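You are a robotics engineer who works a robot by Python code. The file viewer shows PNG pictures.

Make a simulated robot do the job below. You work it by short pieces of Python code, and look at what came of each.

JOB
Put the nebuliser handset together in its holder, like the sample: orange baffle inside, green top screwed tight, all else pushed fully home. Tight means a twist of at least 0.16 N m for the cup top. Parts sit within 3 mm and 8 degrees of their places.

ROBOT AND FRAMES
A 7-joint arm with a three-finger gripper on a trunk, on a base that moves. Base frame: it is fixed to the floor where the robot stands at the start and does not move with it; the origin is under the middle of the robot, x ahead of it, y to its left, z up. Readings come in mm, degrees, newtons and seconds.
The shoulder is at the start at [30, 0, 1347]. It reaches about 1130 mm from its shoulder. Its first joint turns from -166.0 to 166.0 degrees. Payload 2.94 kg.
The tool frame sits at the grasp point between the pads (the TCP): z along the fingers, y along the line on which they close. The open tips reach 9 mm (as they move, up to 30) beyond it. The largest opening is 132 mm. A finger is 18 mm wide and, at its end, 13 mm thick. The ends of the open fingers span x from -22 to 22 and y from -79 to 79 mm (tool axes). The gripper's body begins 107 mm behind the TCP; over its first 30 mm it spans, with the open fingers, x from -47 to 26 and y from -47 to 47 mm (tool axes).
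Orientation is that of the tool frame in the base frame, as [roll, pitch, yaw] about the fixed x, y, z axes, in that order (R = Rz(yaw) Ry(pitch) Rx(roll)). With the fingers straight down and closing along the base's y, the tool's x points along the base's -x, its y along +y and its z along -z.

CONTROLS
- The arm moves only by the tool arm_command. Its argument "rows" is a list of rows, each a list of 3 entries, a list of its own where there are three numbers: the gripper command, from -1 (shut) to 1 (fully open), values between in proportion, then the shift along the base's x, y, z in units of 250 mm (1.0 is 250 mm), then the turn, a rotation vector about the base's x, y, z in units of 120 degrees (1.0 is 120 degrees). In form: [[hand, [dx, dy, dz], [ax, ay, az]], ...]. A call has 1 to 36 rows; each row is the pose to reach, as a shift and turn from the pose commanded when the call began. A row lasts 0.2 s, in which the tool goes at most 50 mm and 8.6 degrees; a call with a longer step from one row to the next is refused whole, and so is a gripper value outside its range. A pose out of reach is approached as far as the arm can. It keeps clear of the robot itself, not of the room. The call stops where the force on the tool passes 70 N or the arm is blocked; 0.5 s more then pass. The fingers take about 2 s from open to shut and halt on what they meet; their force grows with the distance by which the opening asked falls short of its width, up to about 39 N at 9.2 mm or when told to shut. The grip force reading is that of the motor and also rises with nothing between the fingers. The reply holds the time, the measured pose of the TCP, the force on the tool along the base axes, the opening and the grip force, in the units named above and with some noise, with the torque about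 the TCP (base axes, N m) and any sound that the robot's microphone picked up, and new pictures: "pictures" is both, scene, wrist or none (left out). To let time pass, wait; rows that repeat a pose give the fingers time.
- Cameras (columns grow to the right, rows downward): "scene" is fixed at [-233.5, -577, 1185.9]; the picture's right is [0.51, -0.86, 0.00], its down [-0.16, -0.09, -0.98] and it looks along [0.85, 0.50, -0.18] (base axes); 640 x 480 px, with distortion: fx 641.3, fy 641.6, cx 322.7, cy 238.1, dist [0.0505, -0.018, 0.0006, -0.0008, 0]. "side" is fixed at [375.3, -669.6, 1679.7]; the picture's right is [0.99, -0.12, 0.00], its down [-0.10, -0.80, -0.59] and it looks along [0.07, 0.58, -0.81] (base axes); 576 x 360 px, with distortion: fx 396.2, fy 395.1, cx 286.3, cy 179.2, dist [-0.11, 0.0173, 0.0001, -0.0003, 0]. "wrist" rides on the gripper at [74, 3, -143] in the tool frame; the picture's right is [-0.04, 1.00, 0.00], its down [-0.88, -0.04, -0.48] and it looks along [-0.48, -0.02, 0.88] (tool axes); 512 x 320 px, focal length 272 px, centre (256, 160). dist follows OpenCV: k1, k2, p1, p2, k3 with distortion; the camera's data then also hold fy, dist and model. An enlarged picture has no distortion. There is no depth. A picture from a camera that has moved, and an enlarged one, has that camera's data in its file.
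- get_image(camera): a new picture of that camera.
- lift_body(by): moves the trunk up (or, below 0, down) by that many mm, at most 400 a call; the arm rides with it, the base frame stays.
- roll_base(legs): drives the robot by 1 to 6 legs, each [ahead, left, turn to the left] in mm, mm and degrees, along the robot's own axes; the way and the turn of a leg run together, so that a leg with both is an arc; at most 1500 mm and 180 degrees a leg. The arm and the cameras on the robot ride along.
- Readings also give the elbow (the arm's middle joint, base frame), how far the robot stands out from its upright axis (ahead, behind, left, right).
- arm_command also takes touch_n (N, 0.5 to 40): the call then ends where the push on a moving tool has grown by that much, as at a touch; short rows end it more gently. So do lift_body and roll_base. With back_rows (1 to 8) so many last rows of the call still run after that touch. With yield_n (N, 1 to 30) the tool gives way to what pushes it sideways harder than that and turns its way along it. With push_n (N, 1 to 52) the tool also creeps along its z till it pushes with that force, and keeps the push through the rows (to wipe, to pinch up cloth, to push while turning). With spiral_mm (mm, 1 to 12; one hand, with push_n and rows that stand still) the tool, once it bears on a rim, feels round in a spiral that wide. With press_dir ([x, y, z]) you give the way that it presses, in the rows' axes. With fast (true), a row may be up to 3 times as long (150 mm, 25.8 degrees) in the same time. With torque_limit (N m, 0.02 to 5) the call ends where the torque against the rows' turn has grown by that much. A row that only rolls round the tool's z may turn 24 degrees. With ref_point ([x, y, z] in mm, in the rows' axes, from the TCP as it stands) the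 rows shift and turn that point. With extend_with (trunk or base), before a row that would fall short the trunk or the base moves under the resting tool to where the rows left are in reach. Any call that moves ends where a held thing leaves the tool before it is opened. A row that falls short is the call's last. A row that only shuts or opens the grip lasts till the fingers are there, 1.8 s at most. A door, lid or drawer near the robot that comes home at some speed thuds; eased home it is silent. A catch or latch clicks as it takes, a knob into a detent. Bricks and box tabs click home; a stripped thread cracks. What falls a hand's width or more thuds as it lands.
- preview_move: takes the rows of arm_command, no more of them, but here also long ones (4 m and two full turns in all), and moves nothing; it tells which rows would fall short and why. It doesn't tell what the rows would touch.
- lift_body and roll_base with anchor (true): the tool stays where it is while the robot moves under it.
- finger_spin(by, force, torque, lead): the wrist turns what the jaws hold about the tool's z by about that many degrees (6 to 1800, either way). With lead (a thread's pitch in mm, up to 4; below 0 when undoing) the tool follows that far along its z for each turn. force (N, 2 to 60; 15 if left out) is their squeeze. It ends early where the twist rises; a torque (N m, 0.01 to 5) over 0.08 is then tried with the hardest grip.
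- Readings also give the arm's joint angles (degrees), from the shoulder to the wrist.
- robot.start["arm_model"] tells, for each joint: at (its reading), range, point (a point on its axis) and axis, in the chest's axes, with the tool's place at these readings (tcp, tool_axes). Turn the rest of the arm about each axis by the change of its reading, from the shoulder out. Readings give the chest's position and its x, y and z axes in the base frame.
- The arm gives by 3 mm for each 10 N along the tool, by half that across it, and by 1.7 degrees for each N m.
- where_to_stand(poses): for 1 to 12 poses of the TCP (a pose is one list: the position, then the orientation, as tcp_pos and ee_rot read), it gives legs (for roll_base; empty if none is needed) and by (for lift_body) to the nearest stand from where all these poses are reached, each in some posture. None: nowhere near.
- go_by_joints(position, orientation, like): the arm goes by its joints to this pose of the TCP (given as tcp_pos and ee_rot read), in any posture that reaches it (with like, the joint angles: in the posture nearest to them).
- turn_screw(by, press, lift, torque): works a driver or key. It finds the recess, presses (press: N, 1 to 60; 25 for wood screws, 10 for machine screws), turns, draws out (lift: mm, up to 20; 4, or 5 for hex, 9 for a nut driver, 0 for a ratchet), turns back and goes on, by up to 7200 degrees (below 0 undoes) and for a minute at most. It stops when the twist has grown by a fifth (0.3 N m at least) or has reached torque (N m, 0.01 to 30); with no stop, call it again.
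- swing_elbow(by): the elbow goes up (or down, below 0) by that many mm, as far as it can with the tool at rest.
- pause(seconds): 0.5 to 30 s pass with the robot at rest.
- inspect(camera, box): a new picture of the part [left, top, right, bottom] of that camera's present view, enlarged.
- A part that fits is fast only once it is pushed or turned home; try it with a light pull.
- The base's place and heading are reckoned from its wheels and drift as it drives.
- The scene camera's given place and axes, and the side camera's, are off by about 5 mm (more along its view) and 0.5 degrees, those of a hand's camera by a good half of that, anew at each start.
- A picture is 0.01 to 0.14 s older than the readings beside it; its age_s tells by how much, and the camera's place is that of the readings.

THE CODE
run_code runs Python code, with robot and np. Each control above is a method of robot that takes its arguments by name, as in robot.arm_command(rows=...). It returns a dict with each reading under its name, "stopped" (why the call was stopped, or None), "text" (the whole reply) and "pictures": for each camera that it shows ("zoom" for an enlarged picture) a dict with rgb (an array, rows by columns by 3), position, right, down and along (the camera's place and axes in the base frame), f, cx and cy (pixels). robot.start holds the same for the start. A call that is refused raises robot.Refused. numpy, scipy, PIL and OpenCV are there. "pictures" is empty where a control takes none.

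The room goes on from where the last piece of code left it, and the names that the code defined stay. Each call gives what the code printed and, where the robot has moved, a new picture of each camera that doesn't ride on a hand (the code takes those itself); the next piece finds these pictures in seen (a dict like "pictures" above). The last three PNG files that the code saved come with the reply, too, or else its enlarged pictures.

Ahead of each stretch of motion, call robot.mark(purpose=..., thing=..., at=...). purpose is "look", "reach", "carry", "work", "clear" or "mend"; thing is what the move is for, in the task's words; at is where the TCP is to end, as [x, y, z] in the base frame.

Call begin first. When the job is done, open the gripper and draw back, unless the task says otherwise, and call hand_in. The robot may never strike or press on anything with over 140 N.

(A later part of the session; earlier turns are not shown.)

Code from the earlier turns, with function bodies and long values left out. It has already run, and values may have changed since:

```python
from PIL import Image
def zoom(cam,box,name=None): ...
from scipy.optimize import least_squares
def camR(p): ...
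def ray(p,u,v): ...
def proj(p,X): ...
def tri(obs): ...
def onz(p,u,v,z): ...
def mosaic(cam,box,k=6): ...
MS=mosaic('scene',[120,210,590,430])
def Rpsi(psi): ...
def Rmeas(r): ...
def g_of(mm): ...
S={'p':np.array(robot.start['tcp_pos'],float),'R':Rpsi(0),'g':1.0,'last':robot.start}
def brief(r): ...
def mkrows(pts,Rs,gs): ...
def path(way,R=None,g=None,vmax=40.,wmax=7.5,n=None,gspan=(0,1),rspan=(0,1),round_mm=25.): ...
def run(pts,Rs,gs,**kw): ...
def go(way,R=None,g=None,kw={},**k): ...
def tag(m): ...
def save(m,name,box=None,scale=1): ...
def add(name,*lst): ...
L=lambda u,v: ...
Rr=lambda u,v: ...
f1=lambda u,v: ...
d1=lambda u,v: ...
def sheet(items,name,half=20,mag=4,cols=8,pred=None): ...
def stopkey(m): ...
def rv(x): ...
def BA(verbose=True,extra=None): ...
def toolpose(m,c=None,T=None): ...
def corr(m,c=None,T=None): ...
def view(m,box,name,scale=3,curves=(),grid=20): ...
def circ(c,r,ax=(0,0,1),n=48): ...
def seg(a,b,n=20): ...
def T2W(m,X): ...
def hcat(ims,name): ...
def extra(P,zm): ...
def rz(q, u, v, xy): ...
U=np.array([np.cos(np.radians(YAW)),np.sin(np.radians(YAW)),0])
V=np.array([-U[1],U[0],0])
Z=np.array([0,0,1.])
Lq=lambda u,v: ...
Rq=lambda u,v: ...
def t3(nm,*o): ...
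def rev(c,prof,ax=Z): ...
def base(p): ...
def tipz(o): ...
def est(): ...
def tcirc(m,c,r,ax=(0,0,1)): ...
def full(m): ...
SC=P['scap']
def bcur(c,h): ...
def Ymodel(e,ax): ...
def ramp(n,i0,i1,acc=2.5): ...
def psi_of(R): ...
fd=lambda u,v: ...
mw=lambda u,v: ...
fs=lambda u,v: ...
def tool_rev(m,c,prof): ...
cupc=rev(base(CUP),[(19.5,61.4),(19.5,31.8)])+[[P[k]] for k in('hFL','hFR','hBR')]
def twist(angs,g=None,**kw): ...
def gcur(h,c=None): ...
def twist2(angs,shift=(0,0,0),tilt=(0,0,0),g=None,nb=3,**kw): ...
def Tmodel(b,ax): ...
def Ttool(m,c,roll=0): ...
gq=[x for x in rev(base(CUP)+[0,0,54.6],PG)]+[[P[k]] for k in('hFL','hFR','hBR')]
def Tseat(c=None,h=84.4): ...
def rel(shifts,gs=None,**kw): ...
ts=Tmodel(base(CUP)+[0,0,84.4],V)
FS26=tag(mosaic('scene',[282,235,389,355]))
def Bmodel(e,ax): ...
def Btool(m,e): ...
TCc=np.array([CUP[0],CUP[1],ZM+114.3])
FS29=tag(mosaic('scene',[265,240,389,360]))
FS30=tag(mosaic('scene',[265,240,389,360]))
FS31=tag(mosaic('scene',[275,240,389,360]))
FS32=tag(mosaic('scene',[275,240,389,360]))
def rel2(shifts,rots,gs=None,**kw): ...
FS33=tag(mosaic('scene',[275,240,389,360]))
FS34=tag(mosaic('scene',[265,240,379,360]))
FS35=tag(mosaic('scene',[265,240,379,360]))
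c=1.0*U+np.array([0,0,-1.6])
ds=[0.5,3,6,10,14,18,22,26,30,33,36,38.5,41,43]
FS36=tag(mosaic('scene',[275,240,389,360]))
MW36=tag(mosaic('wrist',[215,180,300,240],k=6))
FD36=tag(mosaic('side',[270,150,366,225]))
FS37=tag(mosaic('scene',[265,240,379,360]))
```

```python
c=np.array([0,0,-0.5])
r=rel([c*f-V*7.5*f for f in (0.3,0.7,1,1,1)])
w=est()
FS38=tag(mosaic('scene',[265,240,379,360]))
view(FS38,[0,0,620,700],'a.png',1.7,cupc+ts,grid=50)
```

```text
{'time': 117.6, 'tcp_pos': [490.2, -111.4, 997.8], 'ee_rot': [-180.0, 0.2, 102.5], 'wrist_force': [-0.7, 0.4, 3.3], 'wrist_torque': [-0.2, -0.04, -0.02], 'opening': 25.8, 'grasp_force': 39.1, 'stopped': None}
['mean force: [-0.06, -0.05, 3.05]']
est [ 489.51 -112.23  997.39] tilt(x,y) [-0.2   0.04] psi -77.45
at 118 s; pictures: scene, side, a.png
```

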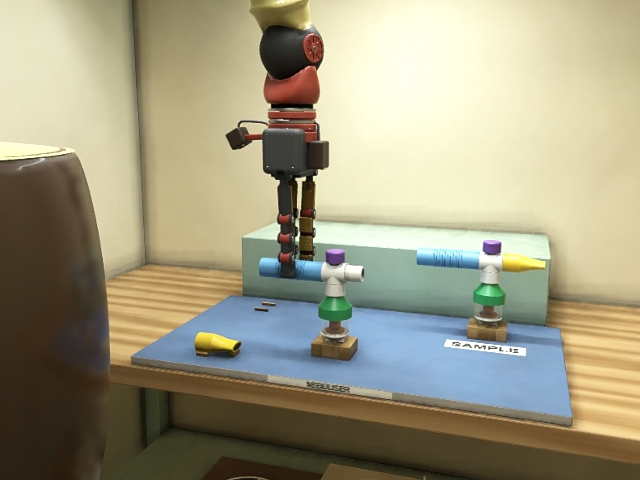

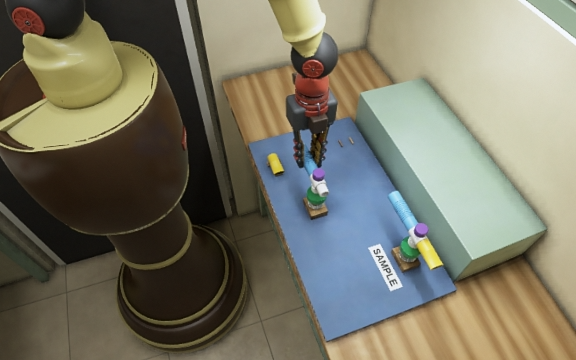

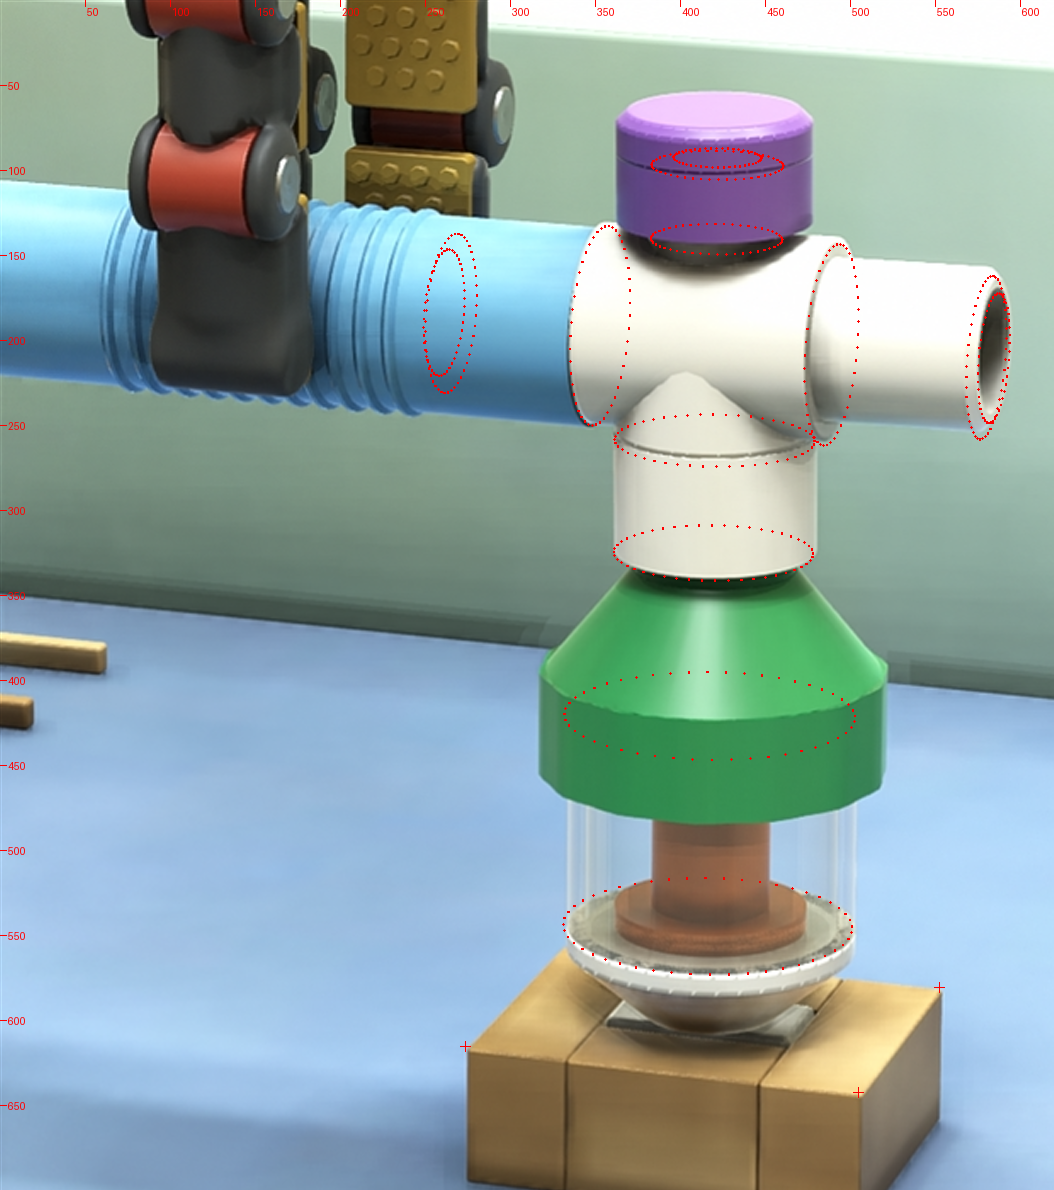

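```python
from scipy.ndimage import map_coordinates, gaussian_filter1d
def strip(m,c0,vs,hs,u0=0):
    q=corr(m);X=np.array([[c0+U*u0+V*v+Z*h for v in vs] for h in hs]).reshape(-1,3);uv=proj(q,X)
    return np.stack([map_coordinates(m['rgb'][...,k].astype(float),[uv[:,1],uv[:,0]],order=1,cval=np.nan) for k in range(3)],-1).reshape(len(hs),len(vs),3)
def axisfit(m,v0,v1,r,win=6):
    vs=np.linspace(v0,v1,30);hs=np.arange(-24,24,0.05);a=strip(m,TCc,vs,hs)
    g=np.linalg.norm(gaussian_filter1d(np.nan_to_num(a),4,axis=0,order=1),axis=2)
    best=None
    mids=[]
    for j in range(len(vs)):
        sc=[]
        n=int(round(2*r/0.05));s=np.sqrt(g[:-n,j])*np.sqrt(np.max([np.roll(g[:,j],k)[n:] for k in range(-8,9)],0))
        cen=hs[:-n]+r;s[np.abs(cen)>win]=0;i=np.argmax(s)
        lo=i-10+np.argmax(g[i-10:i+10,j]);hi=i+n-12+np.argmax(g[i+n-12:i+n+12,j]);mids.append((hs[lo]+hs[hi])/2)
    mids=np.array(mids);ok=np.ones(len(vs),bool)
    for _ in range(4):
        p=np.polyfit(vs[ok],mids[ok],1);e=mids-np.polyval(p,vs);ok=np.abs(e)<max(0.08,2*np.std(e[ok]))
    return round(np.degrees(np.arctan(p[0])),2),round(np.polyval(p,(v0+v1)/2),2),round(np.std(e[ok]),2)
for nm,m,dv in [('26',FS26,0),('29',FS29,-5),('30',FS30,-8.5),('31',FS31,-10.5),('32',FS32,-12),('33',FS33,-14),('34',FS34,0),('35',FS35,0),('36',FS36,-9.5),('37',FS37,7),('38',FS38,0)]:
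    print(nm,'T right arm',axisfit(m,dv-34,dv-21,10.9),'tube',axisfit(m,dv+20+(8.5 if nm=='34' else 0),dv+35+(8.5 if nm=='34' else 0),13.1) if nm not in('26','35') else axisfit(m,19,33,10.9))
print('sample',);
TCs=TCc.copy();TCc=np.array([SC[0],SC[1],TCs[2]]);print(axisfit(MS,20,35,13.1),axisfit(MS,-36,-20,13.1));TCc=TCs
```

```text
26 T right arm (np.float64(0.09), np.float64(-0.05), np.float64(0.03)) tube (np.float64(0.78), np.float64(0.17), np.float64(0.02))
29 T right arm (np.float64(2.16), np.float64(-0.82), np.float64(0.03)) tube (np.float64(-0.05), np.float64(1.31), np.float64(0.03))
30 T right arm (np.float64(2.43), np.float64(-0.6), np.float64(0.03)) tube (np.float64(0.09), np.float64(1.84), np.float64(0.02))
31 T right arm (np.float64(3.17), np.float64(-0.97), np.float64(0.03)) tube (np.float64(0.35), np.float64(2.08), np.float64(0.03))
32 T right arm (np.float64(3.7), np.float64(-1.11), np.float64(0.03)) tube (np.float64(0.82), np.float64(2.3), np.float64(0.02))
33 T right arm (np.float64(7.35), np.float64(-3.19), np.float64(0.02)) tube (np.float64(4.5), np.float64(3.82), np.float64(0.02))
34 T right arm (np.float64(-0.47), np.float64(0.56), np.float64(0.03)) tube (np.float64(-0.14), np.float64(0.52), np.float64(0.02))
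35 T right arm (np.float64(-0.57), np.float64(0.68), np.float64(0.03)) tube (np.float64(-0.61), np.float64(0.07), np.float64(0.03))
36 T right arm (np.float64(0.58), np.float64(0.71), np.float64(0.02)) tube (np.float64(0.46), np.float64(1.1), np.float64(0.03))
37 T right arm (np.float64(-4.53), np.float64(3.21), np.float64(0.02)) tube (np.float64(1.22), np.float64(-0.59), np.float64(0.13))
38 T right arm (np.float64(-1.06), np.float64(1.15), np.float64(0.02)) tube (np.float64(-0.09), np.float64(-0.06), np.float64(0.03))
sample
(np.float64(0.26), np.float64(0.13), np.float64(0.02)) (np.float64(-0.28), np.float64(0.16), np.float64(0.02))
at 118 s; pictures: none, as the robot has not moved
```

```python
robot.mark(purpose='work',thing='blue tube',at=list(TCc+70*V+[0,0,18]))
arm=61.2*V+22.5*Z
sh=[];ro=[]
for f in (0.15,0.35,0.6,0.85,1.0,1.0,1.0):
    a=-U*5.0*f;sh.append(rv(a).apply(arm)-arm+f*8.5*V+min(1,3*f)*0.6*Z);ro.append(a)
r=rel2(sh,ro);back_sh=-sh[-1];back_ro=-ro[-1]
w=est()
FS39=tag(mosaic('scene',[255,240,379,360]))
view(FS39,[0,0,680,700],'a.png',1.6,cupc+ts,grid=50)
print(axisfit(FS39,8-34,8-21,10.9),axisfit(FS39,8+20,8+35,13.1))
```

```text
{'time': 119.1, 'tcp_pos': [486.9, -99.6, 992.9], 'ee_rot': [179.7, 5.1, 102.5], 'wrist_force': [-0.3, -0.6, 2.1], 'wrist_torque': [-0.08, -0.01, -0.01], 'opening': 25.8, 'grasp_force': 38.8, 'stopped': None}
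['mean force: [0.04, -0.78, 1.86]']
est [ 486.58 -100.62  992.3 ] tilt(x,y) [-4.89 -1.39] psi -77.49
(np.float64(-4.84), np.float64(3.25), np.float64(0.01)) (np.float64(-5.06), np.float64(-1.76), np.float64(0.02))
at 119 s; pictures: scene, side, a.png
```

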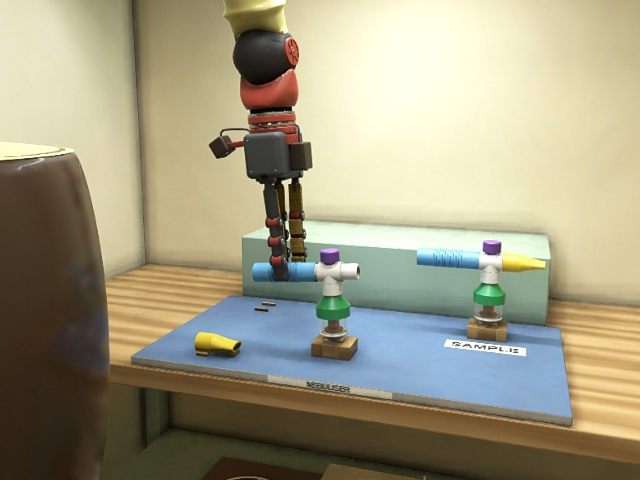

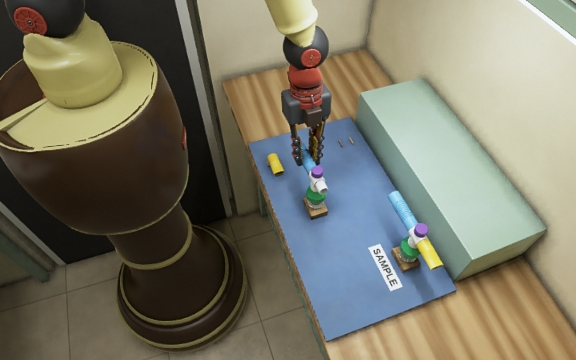

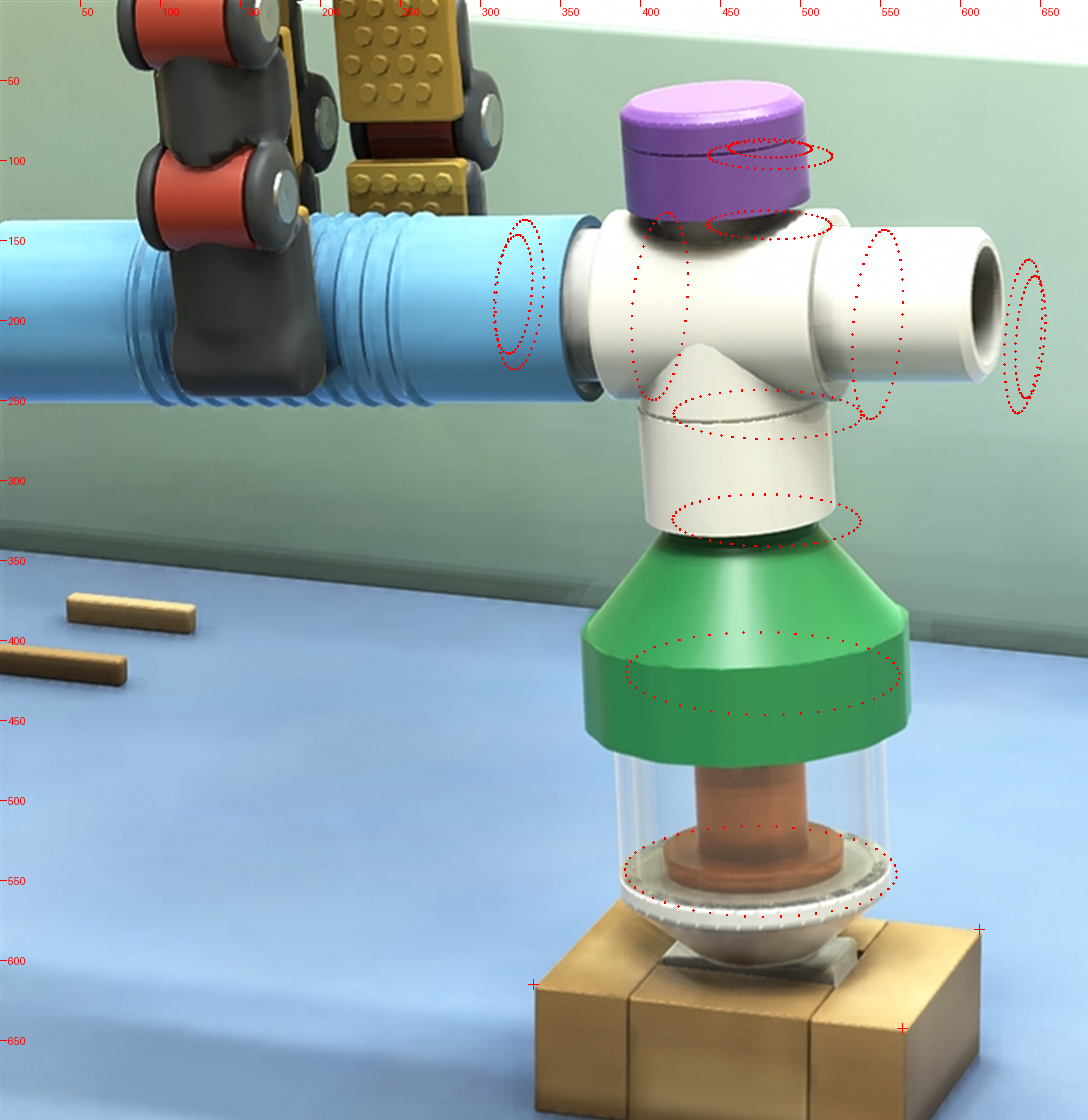

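```python
robot.mark(purpose='mend',thing='blue tube',at=list(TCc+88*V+[0,0,22]))
CC=np.array([0,-14.8,-6.8,-5.])   # commanded (u,v,z,tilt) from the first pre-insert pose
def uvz(seq,**kw):
    global CC
    d=np.array(seq,float)-CC
    r=rel2([U*a+V*b+Z*c for a,b,c,_ in d],[U*t for *_,t in d],**kw);CC=np.array(seq[-1],float);return r
r=uvz([[0,-15.3,-5.3,-3.8],[0,-16,-2.8,-1.8],[0,-15,-0.8,-0.3],[0,-11,-0.5,0],[0,-6,-0.5,0],[0,-1,-0.5,0],[0,1.5,-0.5,0]])
w=est()
MW40=tag(mosaic('wrist',[215,170,300,250],k=6))
FS40=tag(mosaic('scene',[265,240,379,360]))
hb=Btool(MW40,[-45,0,22.6])
view(FS40,[100,0,620,700],'a.png',1.5,cupc+ts+gq,grid=50)
hcat([view(MW40,full(MW40),None,1.6,ts+hb,grid=100),view(FS40,[170,90,400,280],None,4,ts+hb,grid=50)],'b.png')
print(axisfit(FS40,-34,-21,10.9),axisfit(FS40,19,33,10.9),axisfit(FS40,48,62,13.1))
```

```text
{'time': 120.9, 'tcp_pos': [483.1, -84.3, 997.5], 'ee_rot': [179.8, 0.0, 102.5], 'wrist_force': [0.3, 0.0, -0.1], 'wrist_torque': [0.01, -0.01, 0.02], 'opening': 25.8, 'grasp_force': 39.0, 'stopped': None}
[]
est [482.93 -84.69 998.01] tilt(x,y) [ 0.04 -0.16] psi -77.51
(np.float64(-0.61), np.float64(0.94), np.float64(0.03)) (np.float64(0.02), np.float64(0.49), np.float64(0.02)) (np.float64(0.1), np.float64(0.39), np.float64(0.03))
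at 121 s; pictures: scene, side, a.png, b.png
```

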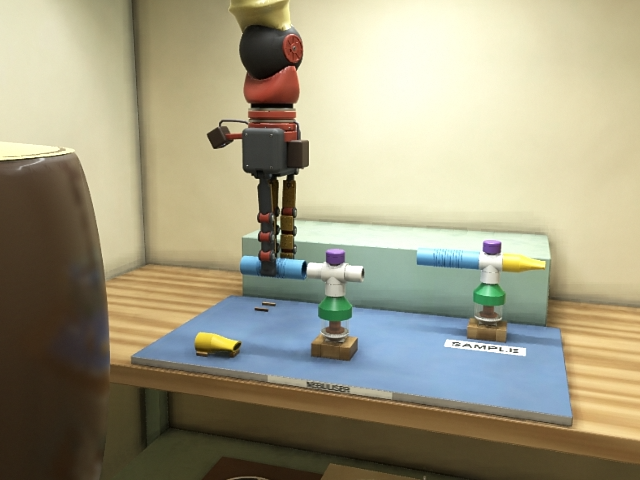

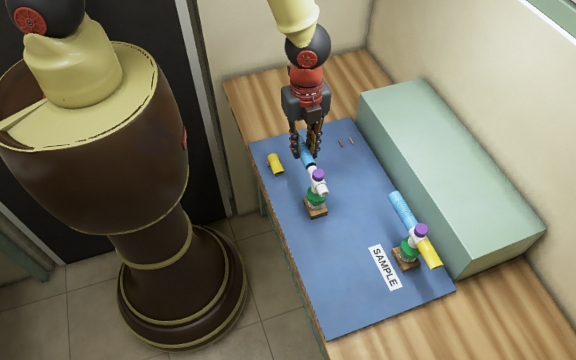

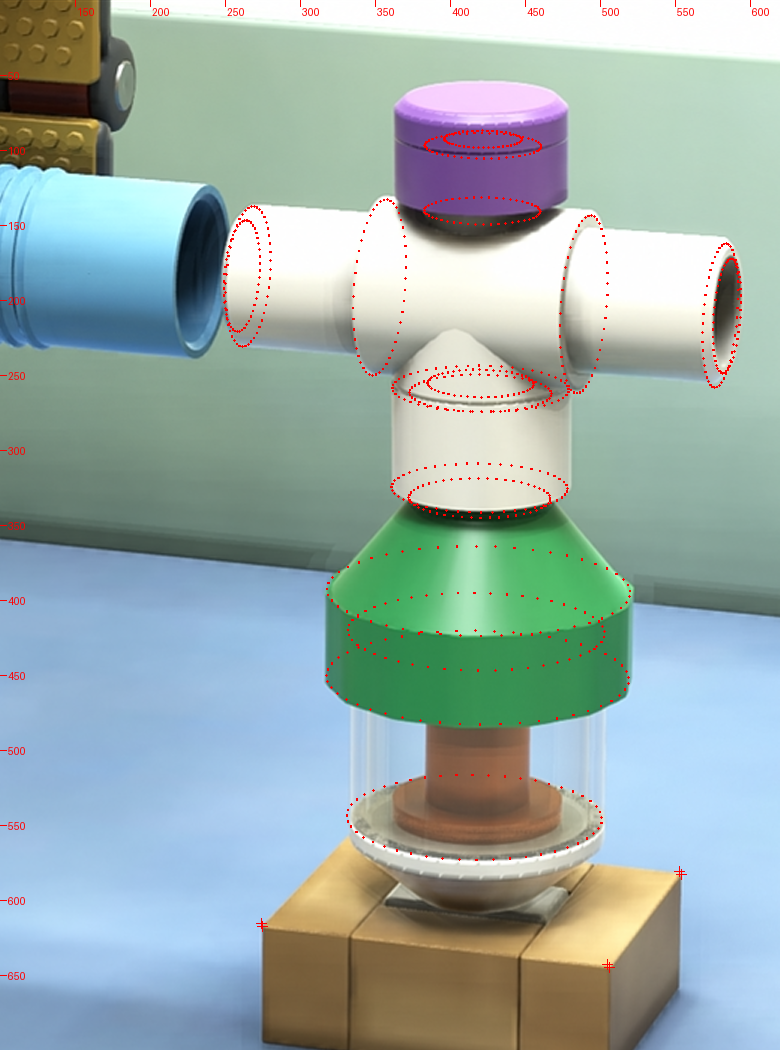

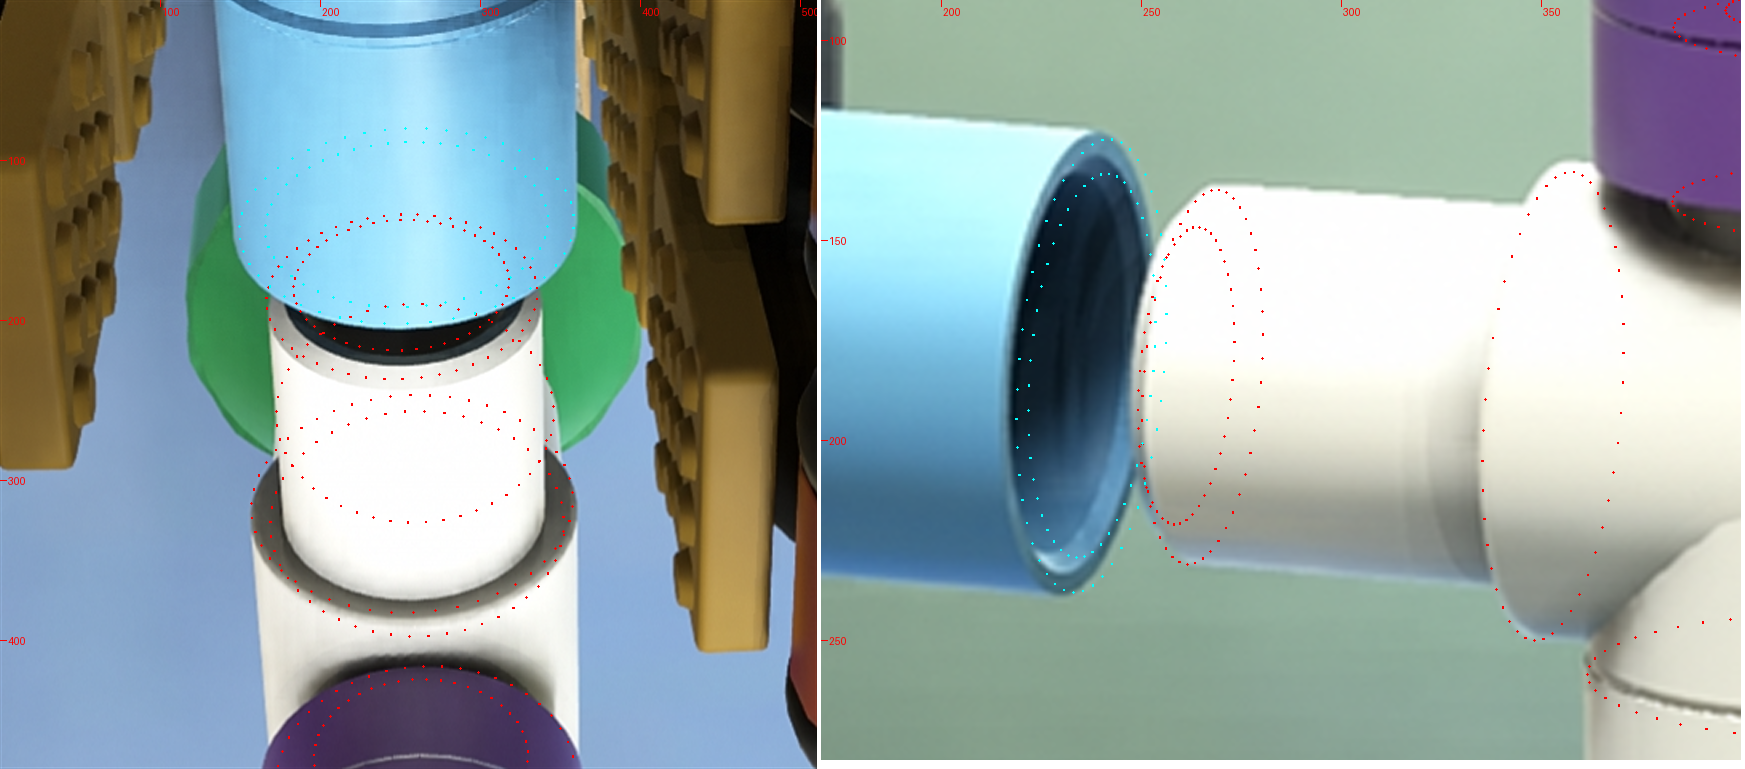

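```python
robot.mark(purpose='work',thing='blue tube',at=list(TCc+61.3*V+[0,0,22]))
r=uvz([[0,-1.5,-0.7,0],[0,-6,-0.9,0],[0,-11,-1,0],[0,-16,-1,0],[0,-21,-1,0],[0,-25,-1,0],[0,-29,-0.8,1],[0,-33,-0.4,2],[0,-37,0.1,3],[0,-41,0.7,4],[0,-45,1.3,4.8],[0,-48,1.5,5],[0,-50.5,1.6,5]],touch_n=32)
print(r['text'])
w=est()
FS41=tag(mosaic('scene',[275,240,389,360]))
view(FS41,[0,0,640,700],'a.png',1.6,cupc,grid=50)
print(axisfit(FS41,-14-34,-14-21,10.9),axisfit(FS41,-14+20,-14+35,13.1))
```

```text
{'time': 124.3, 'tcp_pos': [489.9, -121.6, 1001.1], 'ee_rot': [-179.8, -5.6, 103.0], 'wrist_force': [-2.7, 15.7, 4.3], 'wrist_torque': [-0.03, -0.16, 0.13], 'opening': 25.8, 'grasp_force': 39.2, 'stopped': "stopped in row 13: the force on the tool changed by as much as was asked; the commanded pose now lies on the row's line, as far along as the tool got"}
["stopped in row 13: the force on the tool changed by as much as was asked; the commanded pose now lies on the row's line, as far along as the tool got"]
time: 124.3
tcp_pos: [489.9, -121.6, 1001.1]
ee_rot: [-179.8, -5.6, 103.0]
wrist_force: [-2.7, 15.7, 4.3]
wrist_torque: [-0.03, -0.16, 0.13]
opening: 25.8
grasp_force: 39.2
joint angles: [18.0, 18.8, 41.2, 97.2, 11.1, 26.2, 48.8]
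elbow: [301.0, -88.9, 1634.4]
joints allow a turn about the tool's z of: [120.0, -220.0]
trunk travel left (down, up): [-411.0, 129.0]
robot x, y, heading: [2.3, -3.5, 0.1]
stands out: [560.0, 270.0, 273.0, 270.0]
chest position: [4.7, 4.1, 1346.2]
chest axes: [[1.0, -0.0004, -0.0037], [0.0004, 1.0, -0.0025], [0.0037, 0.0025, 1.0]]
stopped in row 13: the force on the tool changed by as much as was asked; the commanded pose now lies on the row's line, as far along as the tool got
est [ 488.7  -122.52 1001.32] tilt(x,y) [5.42 1.49] psi -76.97
(np.float64(29.73), np.float64(-3.51), np.float64(0.99)) (np.float64(19.41), np.float64(-3.31), np.float64(0.89))
at 124 s; pictures: scene, side, a.png
```

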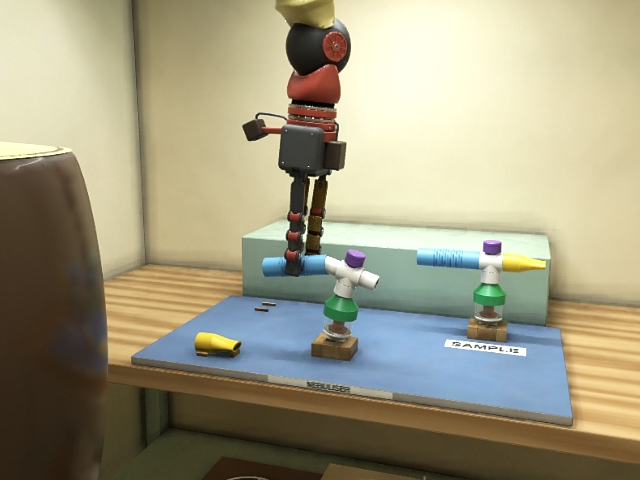

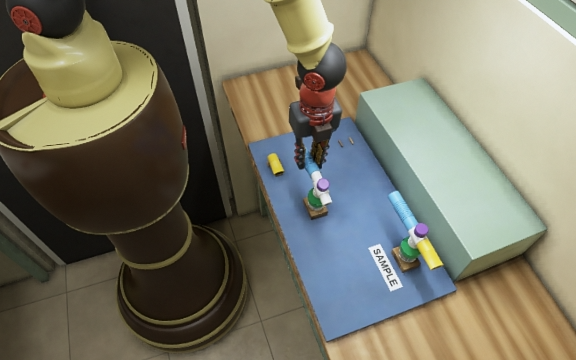

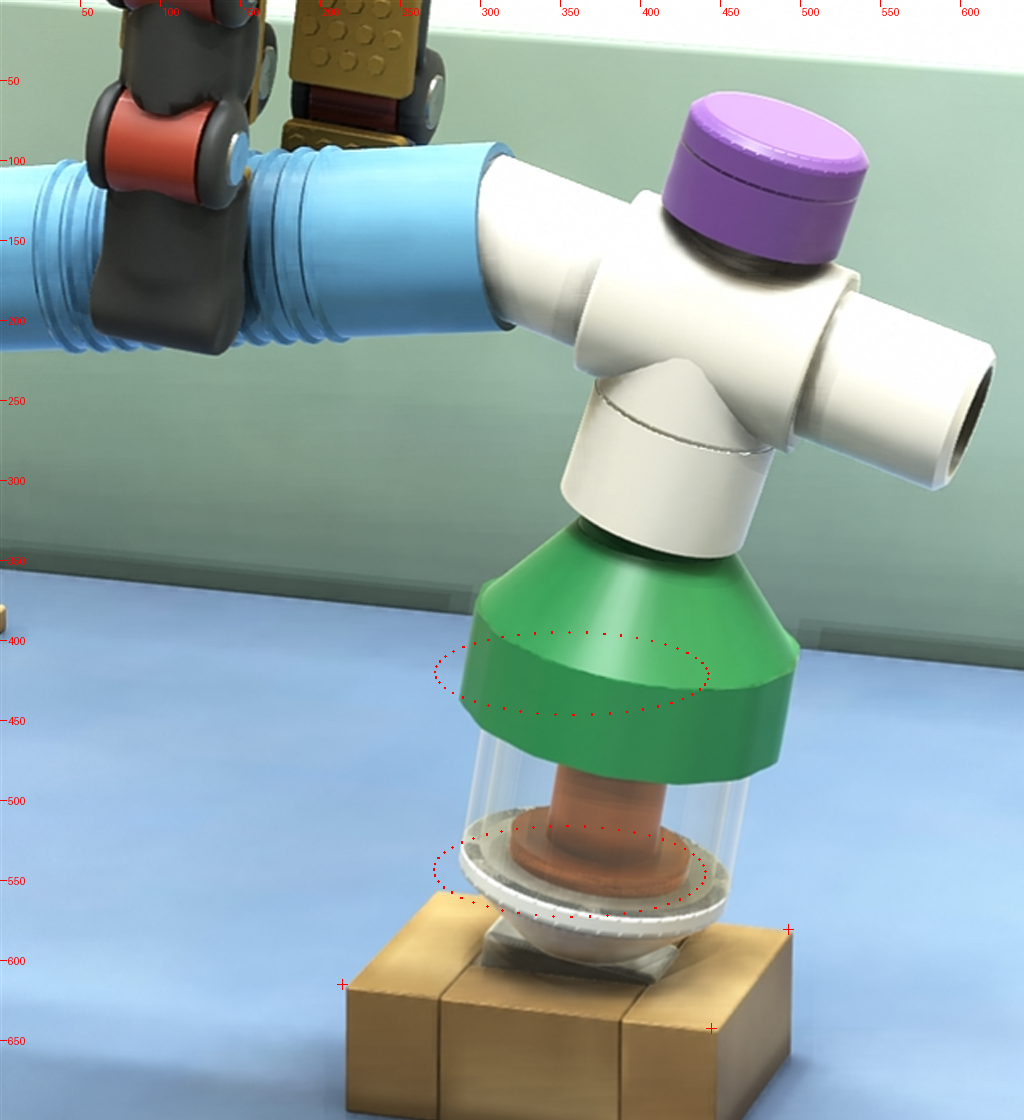

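```python
def vz(m,px,py,u0=0):
    o,d=ray(corr(m),px,py);t=((TCc+U*u0-o)@U)/(d@U);X=o+t*d-TCc;return np.array([X@V,X[2]])
print('mouth',vz(FS41,503/1.6,236/1.6),'Tcentre',vz(FS41,718/1.6,318/1.6))
print('tube axis',axisfit(FS41,20,30,13.1,win=12))
d=S['p']-TCc;print('tcp uvz',d@U,d@V,d[2])
MW41=tag(mosaic('wrist',[200,20,310,260],k=4))
FS41b=tag(mosaic('scene',[250,230,400,370],k=4))
FD41=tag(mosaic('side',[270,150,366,225]))
hcat([view(MW41,full(MW41),None,1.0,grid=100),view(FD41,[170,30,420,420],None,2.4,cupc,grid=50)],'a.png')
view(FS41b,full(FS41b),'b.png',1.8,cupc)
a=robot.start['pictures']['scene']['rgb'].astype(float);b=robot.get_image(camera='scene')['pictures']['scene']['rgb'].astype(float)
Image.fromarray(np.clip(np.abs(a-b)*3,0,255).astype(np.uint8)[200:440,100:600]).resize((1500,720)).save('c.png')
```

```text
mouth [11.04 10.63] Tcentre [-20.52   1.3 ]
tube axis (np.float64(-6.98), np.float64(9.05), np.float64(0.03))
tcp uvz -1.9494500790907028 50.71866240951628 25.86958423163128
at 124 s; pictures: a.png, b.png, c.png
```

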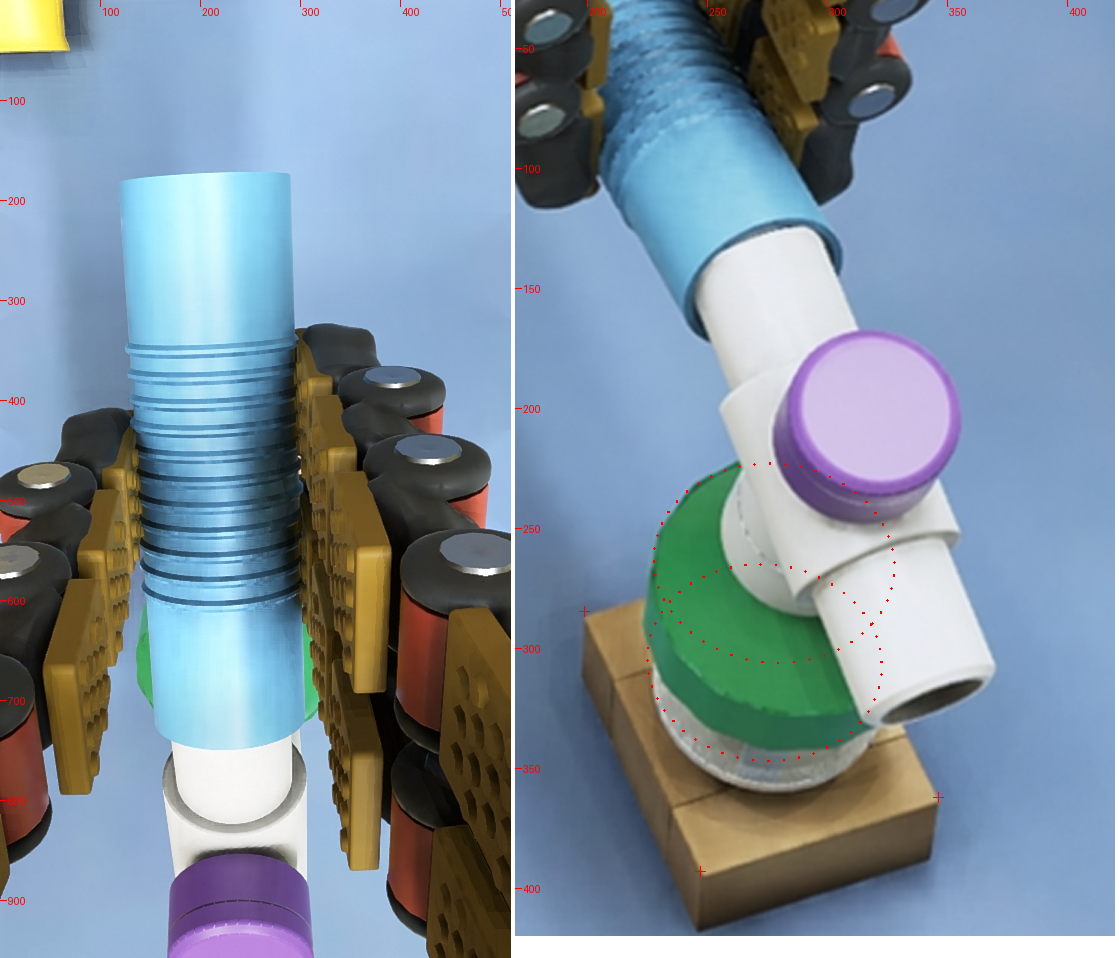

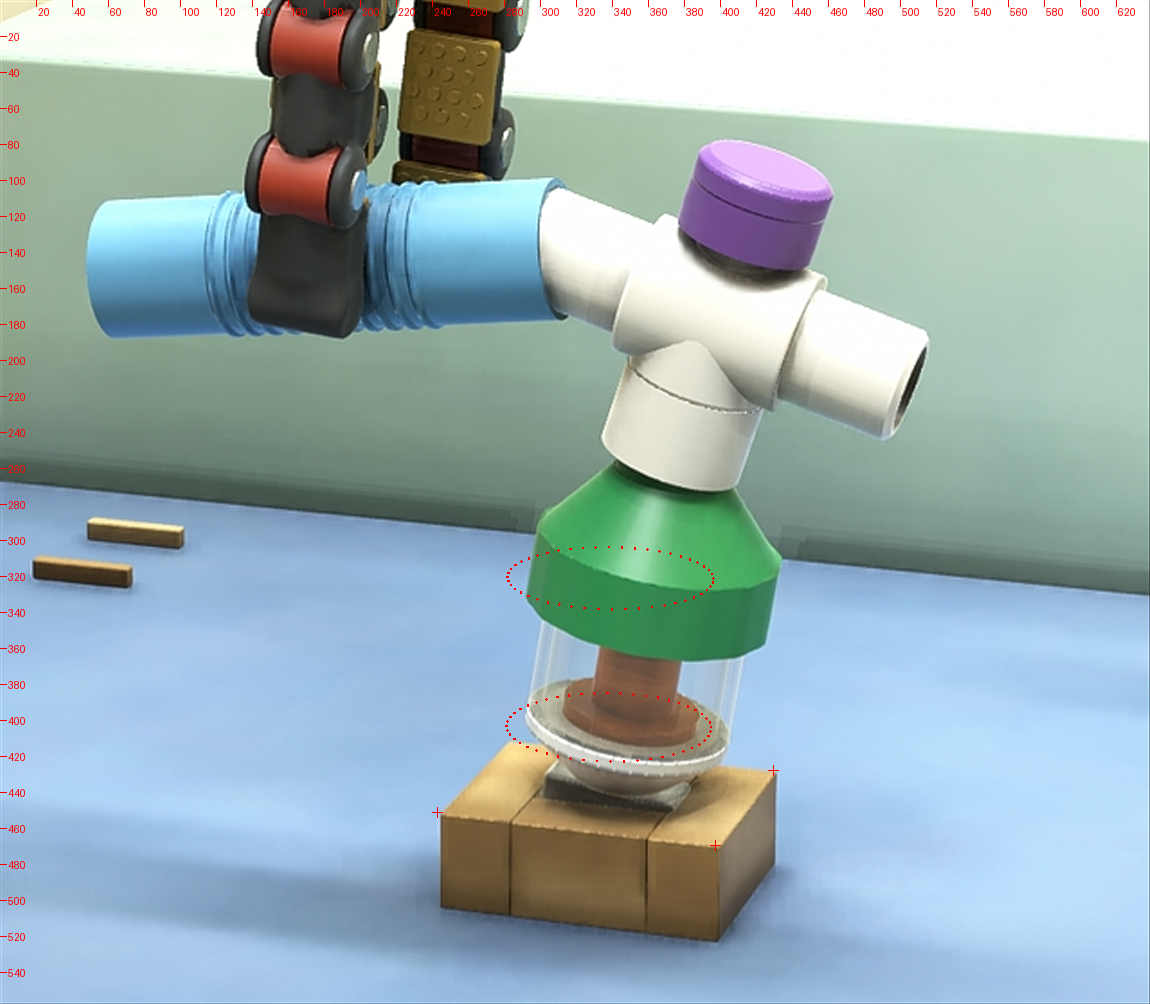

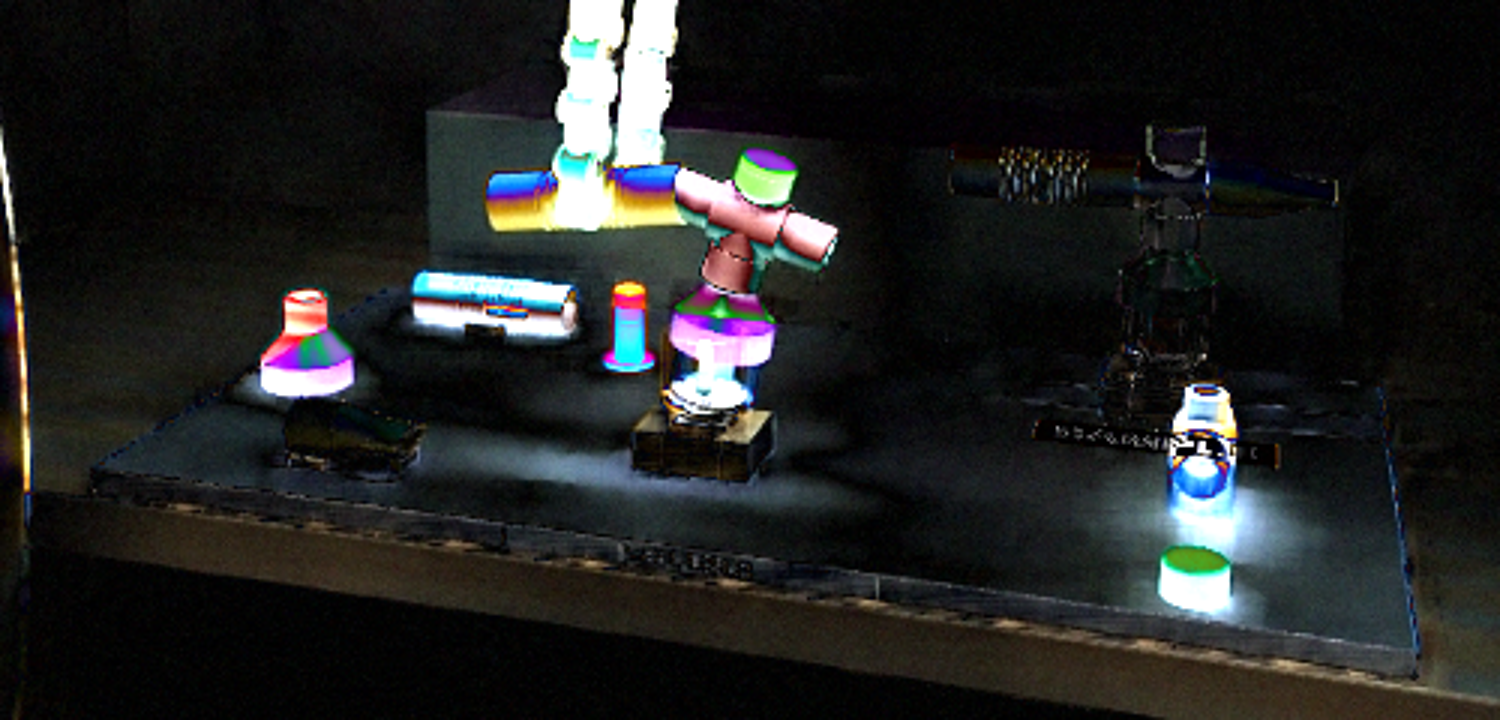

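```python
robot.mark(purpose='mend',thing='blue tube',at=list(TCc+83.5*V+[0,0,20.7]))
m0=np.array([-39.7,-15.3]);sh=[];ro=[]
for dv,dz,a in [(2.5,0.3,0.3),(6,0,1),(11,-2,2.2),(17,-4.3,3.6),(23,-6.6,5),(28,-8.3,6.2),(33,-8.6,7),(37,-8.6,7),(39,-8.6,7)]:
    mm=rv(U*a).apply(m0[0]*V+m0[1]*Z)-(m0[0]*V+m0[1]*Z)
    sh.append(dv*V+dz*Z-mm+U*1.5*min(1,dv/30));ro.append(U*a)
r=rel2(sh,ro)
w=est()
MW42=tag(mosaic('wrist',[215,170,300,260],k=6))
FS42=tag(mosaic('scene',[240,240,379,360]))
view(FS42,[0,0,800,700],'a.png',1.5,cupc+ts+gq,grid=50)
view(MW42,full(MW42),'b.png',1.6,ts,grid=100)
print(axisfit(FS42,-34,-21,10.9),axisfit(FS42,19,33,10.9),axisfit(FS42,50,62,13.1))
d=S['p']-TCc;print('tcp uvz',d@U,d@V,d[2])
```

```text
{'time': 127.2, 'tcp_pos': [484.1, -89.1, 994.4], 'ee_rot': [-179.8, -12.6, 102.5], 'wrist_force': [-0.6, 0.8, 0.2], 'wrist_torque': [0.0, 0.01, 0.02], 'opening': 25.8, 'grasp_force': 38.9, 'stopped': None}
[]
est [483.75 -88.82 994.64] tilt(x,y) [12.15  2.9 ] psi -77.39
(np.float64(1.26), np.float64(0.55), np.float64(0.03)) (np.float64(1.52), np.float64(1.77), np.float64(0.03)) (np.float64(0.07), np.float64(0.46), np.float64(0.02))
tcp uvz 0.5502238416336314 84.69423308831855 19.18309281299628
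at 127 s; pictures: scene, side, a.png, b.png
```

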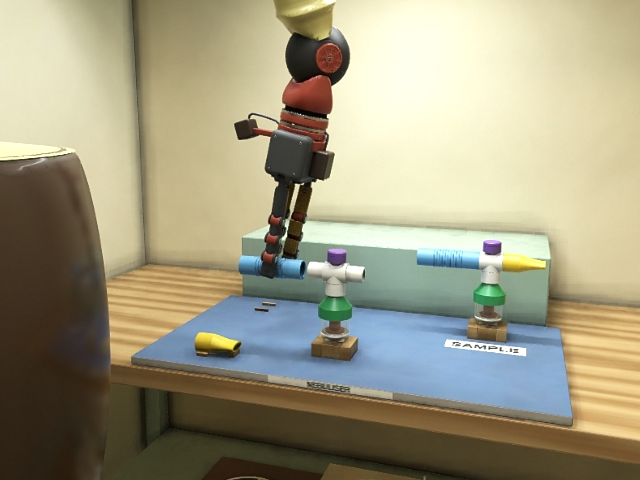

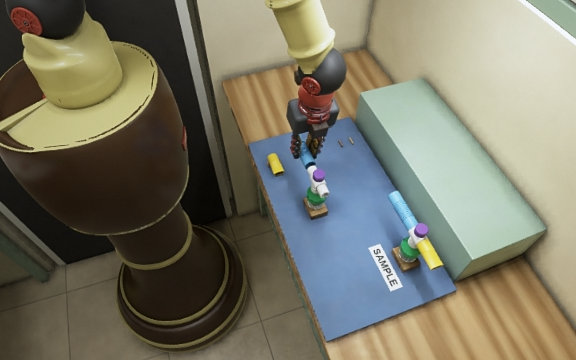

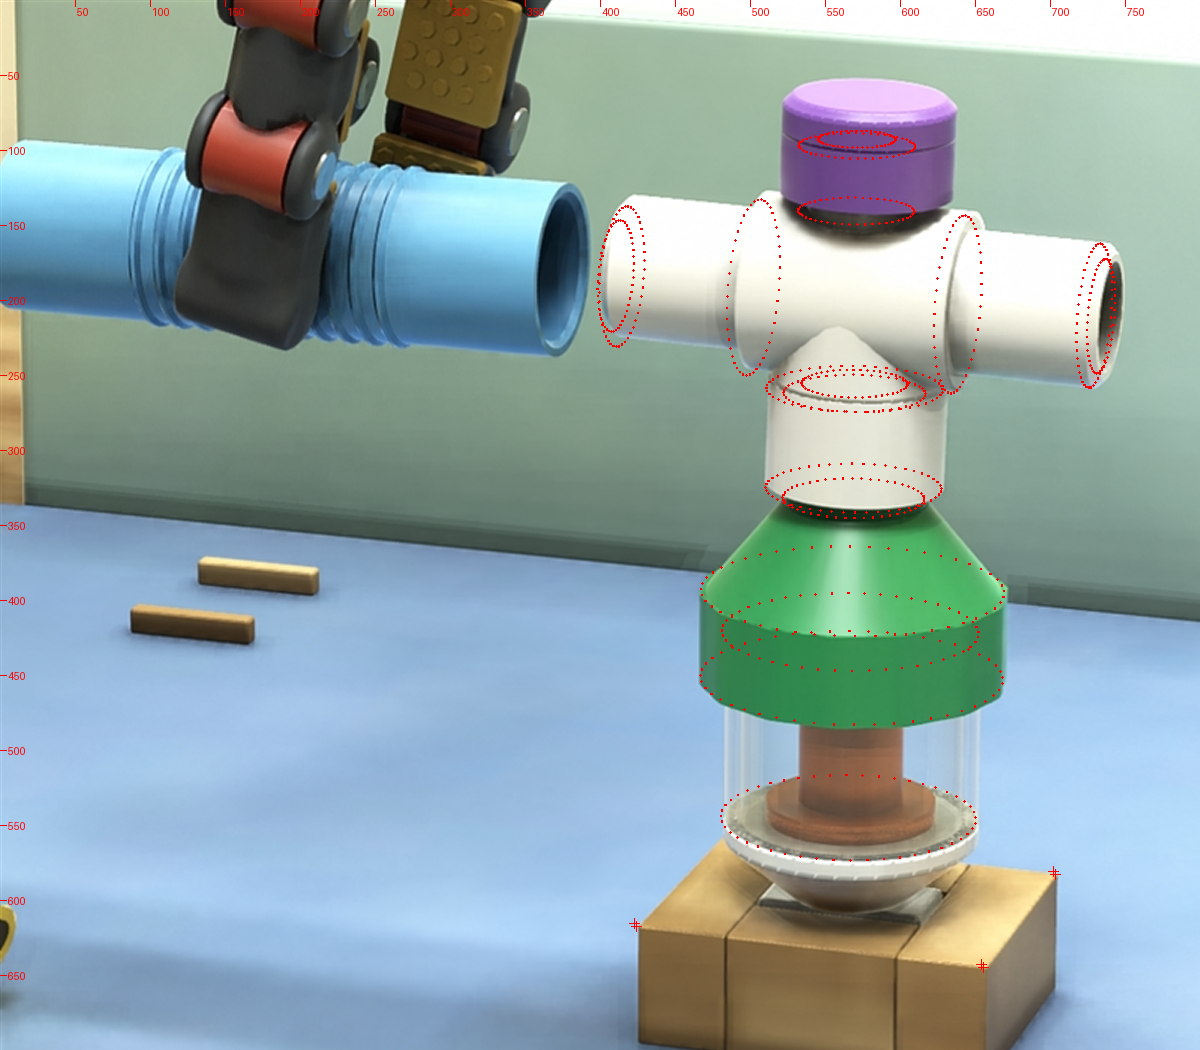

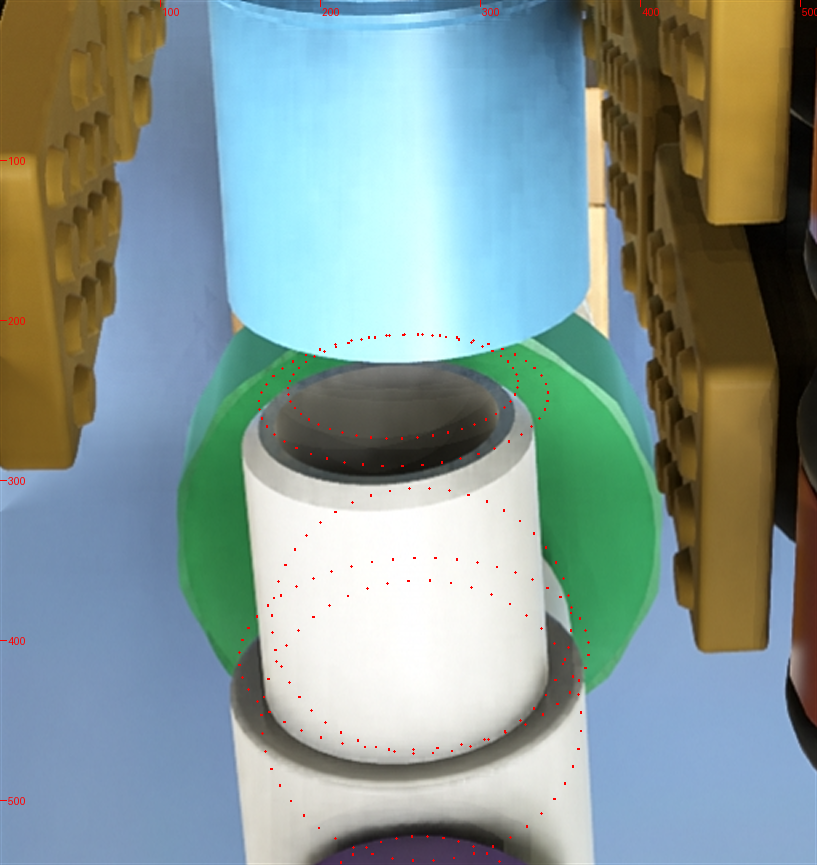

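```python
def sil(m,c,v0,v1,r,win=3.0,ang=0.):
    """plane through the camera and a cylinder's axis; c=(u,z) guess at mid v. returns list of rays' constraints"""
    q=corr(m);out=[]
    for v in np.linspace(v0,v1,24):
        X=TCc+U*c[0]+V*v+Z*(c[1]+np.tan(np.radians(ang))*(v-(v0+v1)/2))
        d=X-q['position'];W=np.cross(V,d);W/=np.linalg.norm(W)
        hs=np.arange(-r-win-1,r+win+1,0.04);uv=proj(q,X+np.outer(hs,W))
        a=np.stack([map_coordinates(m['rgb'][...,k].astype(float),[uv[:,1],uv[:,0]],order=1,mode='nearest') for k in range(3)],-1)
        g=np.linalg.norm(gaussian_filter1d(a,4,axis=0,order=1),axis=1);n=int(round(2*r/0.04))
        s=np.sqrt(g[:-n])*np.sqrt(np.max([np.roll(g,k)[n:] for k in range(-8,9)],0));cen=hs[:-n]+r;s[np.abs(cen)>win]=0;i=np.argmax(s)
        lo=i-10+np.argmax(g[i-10:i+10]);hi=i+n-12+np.argmax(g[i+n-12:i+n+12]);mid=(hs[lo]+hs[hi])/2
        Y=X+mid*W;nn=np.cross(V,Y-q['position']);nn/=np.linalg.norm(nn);out.append((v,Y,nn))
    return out
def axis3(obs,vref):
    def f(x): return np.array([((TCc+U*(x[0]+x[2]*(v-vref))+V*v+Z*(x[1]+x[3]*(v-vref)))-Y)@n for v,Y,n in obs])
    s=least_squares(f,np.zeros(4),loss='cauchy',f_scale=0.06);x=s.x
    return dict(u=round(x[0],2),z=round(x[1],2),yaw_du_dv=round(np.degrees(x[2]),2),pitch=round(np.degrees(x[3]),2),med=round(float(np.median(np.abs(s.fun))),3))
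FD42=tag(mosaic('side',[265,140,361,200]))
for nm,cams in(('wrist',MW42),('side',FD42)):
    arm_=sil(FS42,(-1,1.8),19,33,10.9,ang=1.4)+sil(cams,(-1.2,2),24,34,10.9)
    tube_=sil(FS42,(0.5,0.5),50,62,13.1)+sil(cams,(0.5,0.5),49,62,13.1)
    print(nm,'arm',axis3(arm_,38),'\n   tube',axis3(tube_,46))
print('mouth',vz(FS42,562/1.5,270/1.5))
view(FD42,[150,40,420,340],'a.png',3.2,ts)
```

```text
wrist arm {'u': np.float64(-1.36), 'z': np.float64(2.01), 'yaw_du_dv': np.float64(-1.79), 'pitch': np.float64(0.47), 'med': 0.021} 
   tube {'u': np.float64(0.68), 'z': np.float64(0.22), 'yaw_du_dv': np.float64(-0.23), 'pitch': np.float64(0.12), 'med': 0.01}
side arm {'u': np.float64(-1.14), 'z': np.float64(1.95), 'yaw_du_dv': np.float64(-1.31), 'pitch': np.float64(0.35), 'med': 0.043} 
   tube {'u': np.float64(0.34), 'z': np.float64(0.31), 'yaw_du_dv': np.float64(1.12), 'pitch': np.float64(-0.23), 'med': 0.025}
mouth [46.7   0.24]
at 127 s; pictures: a.png
```

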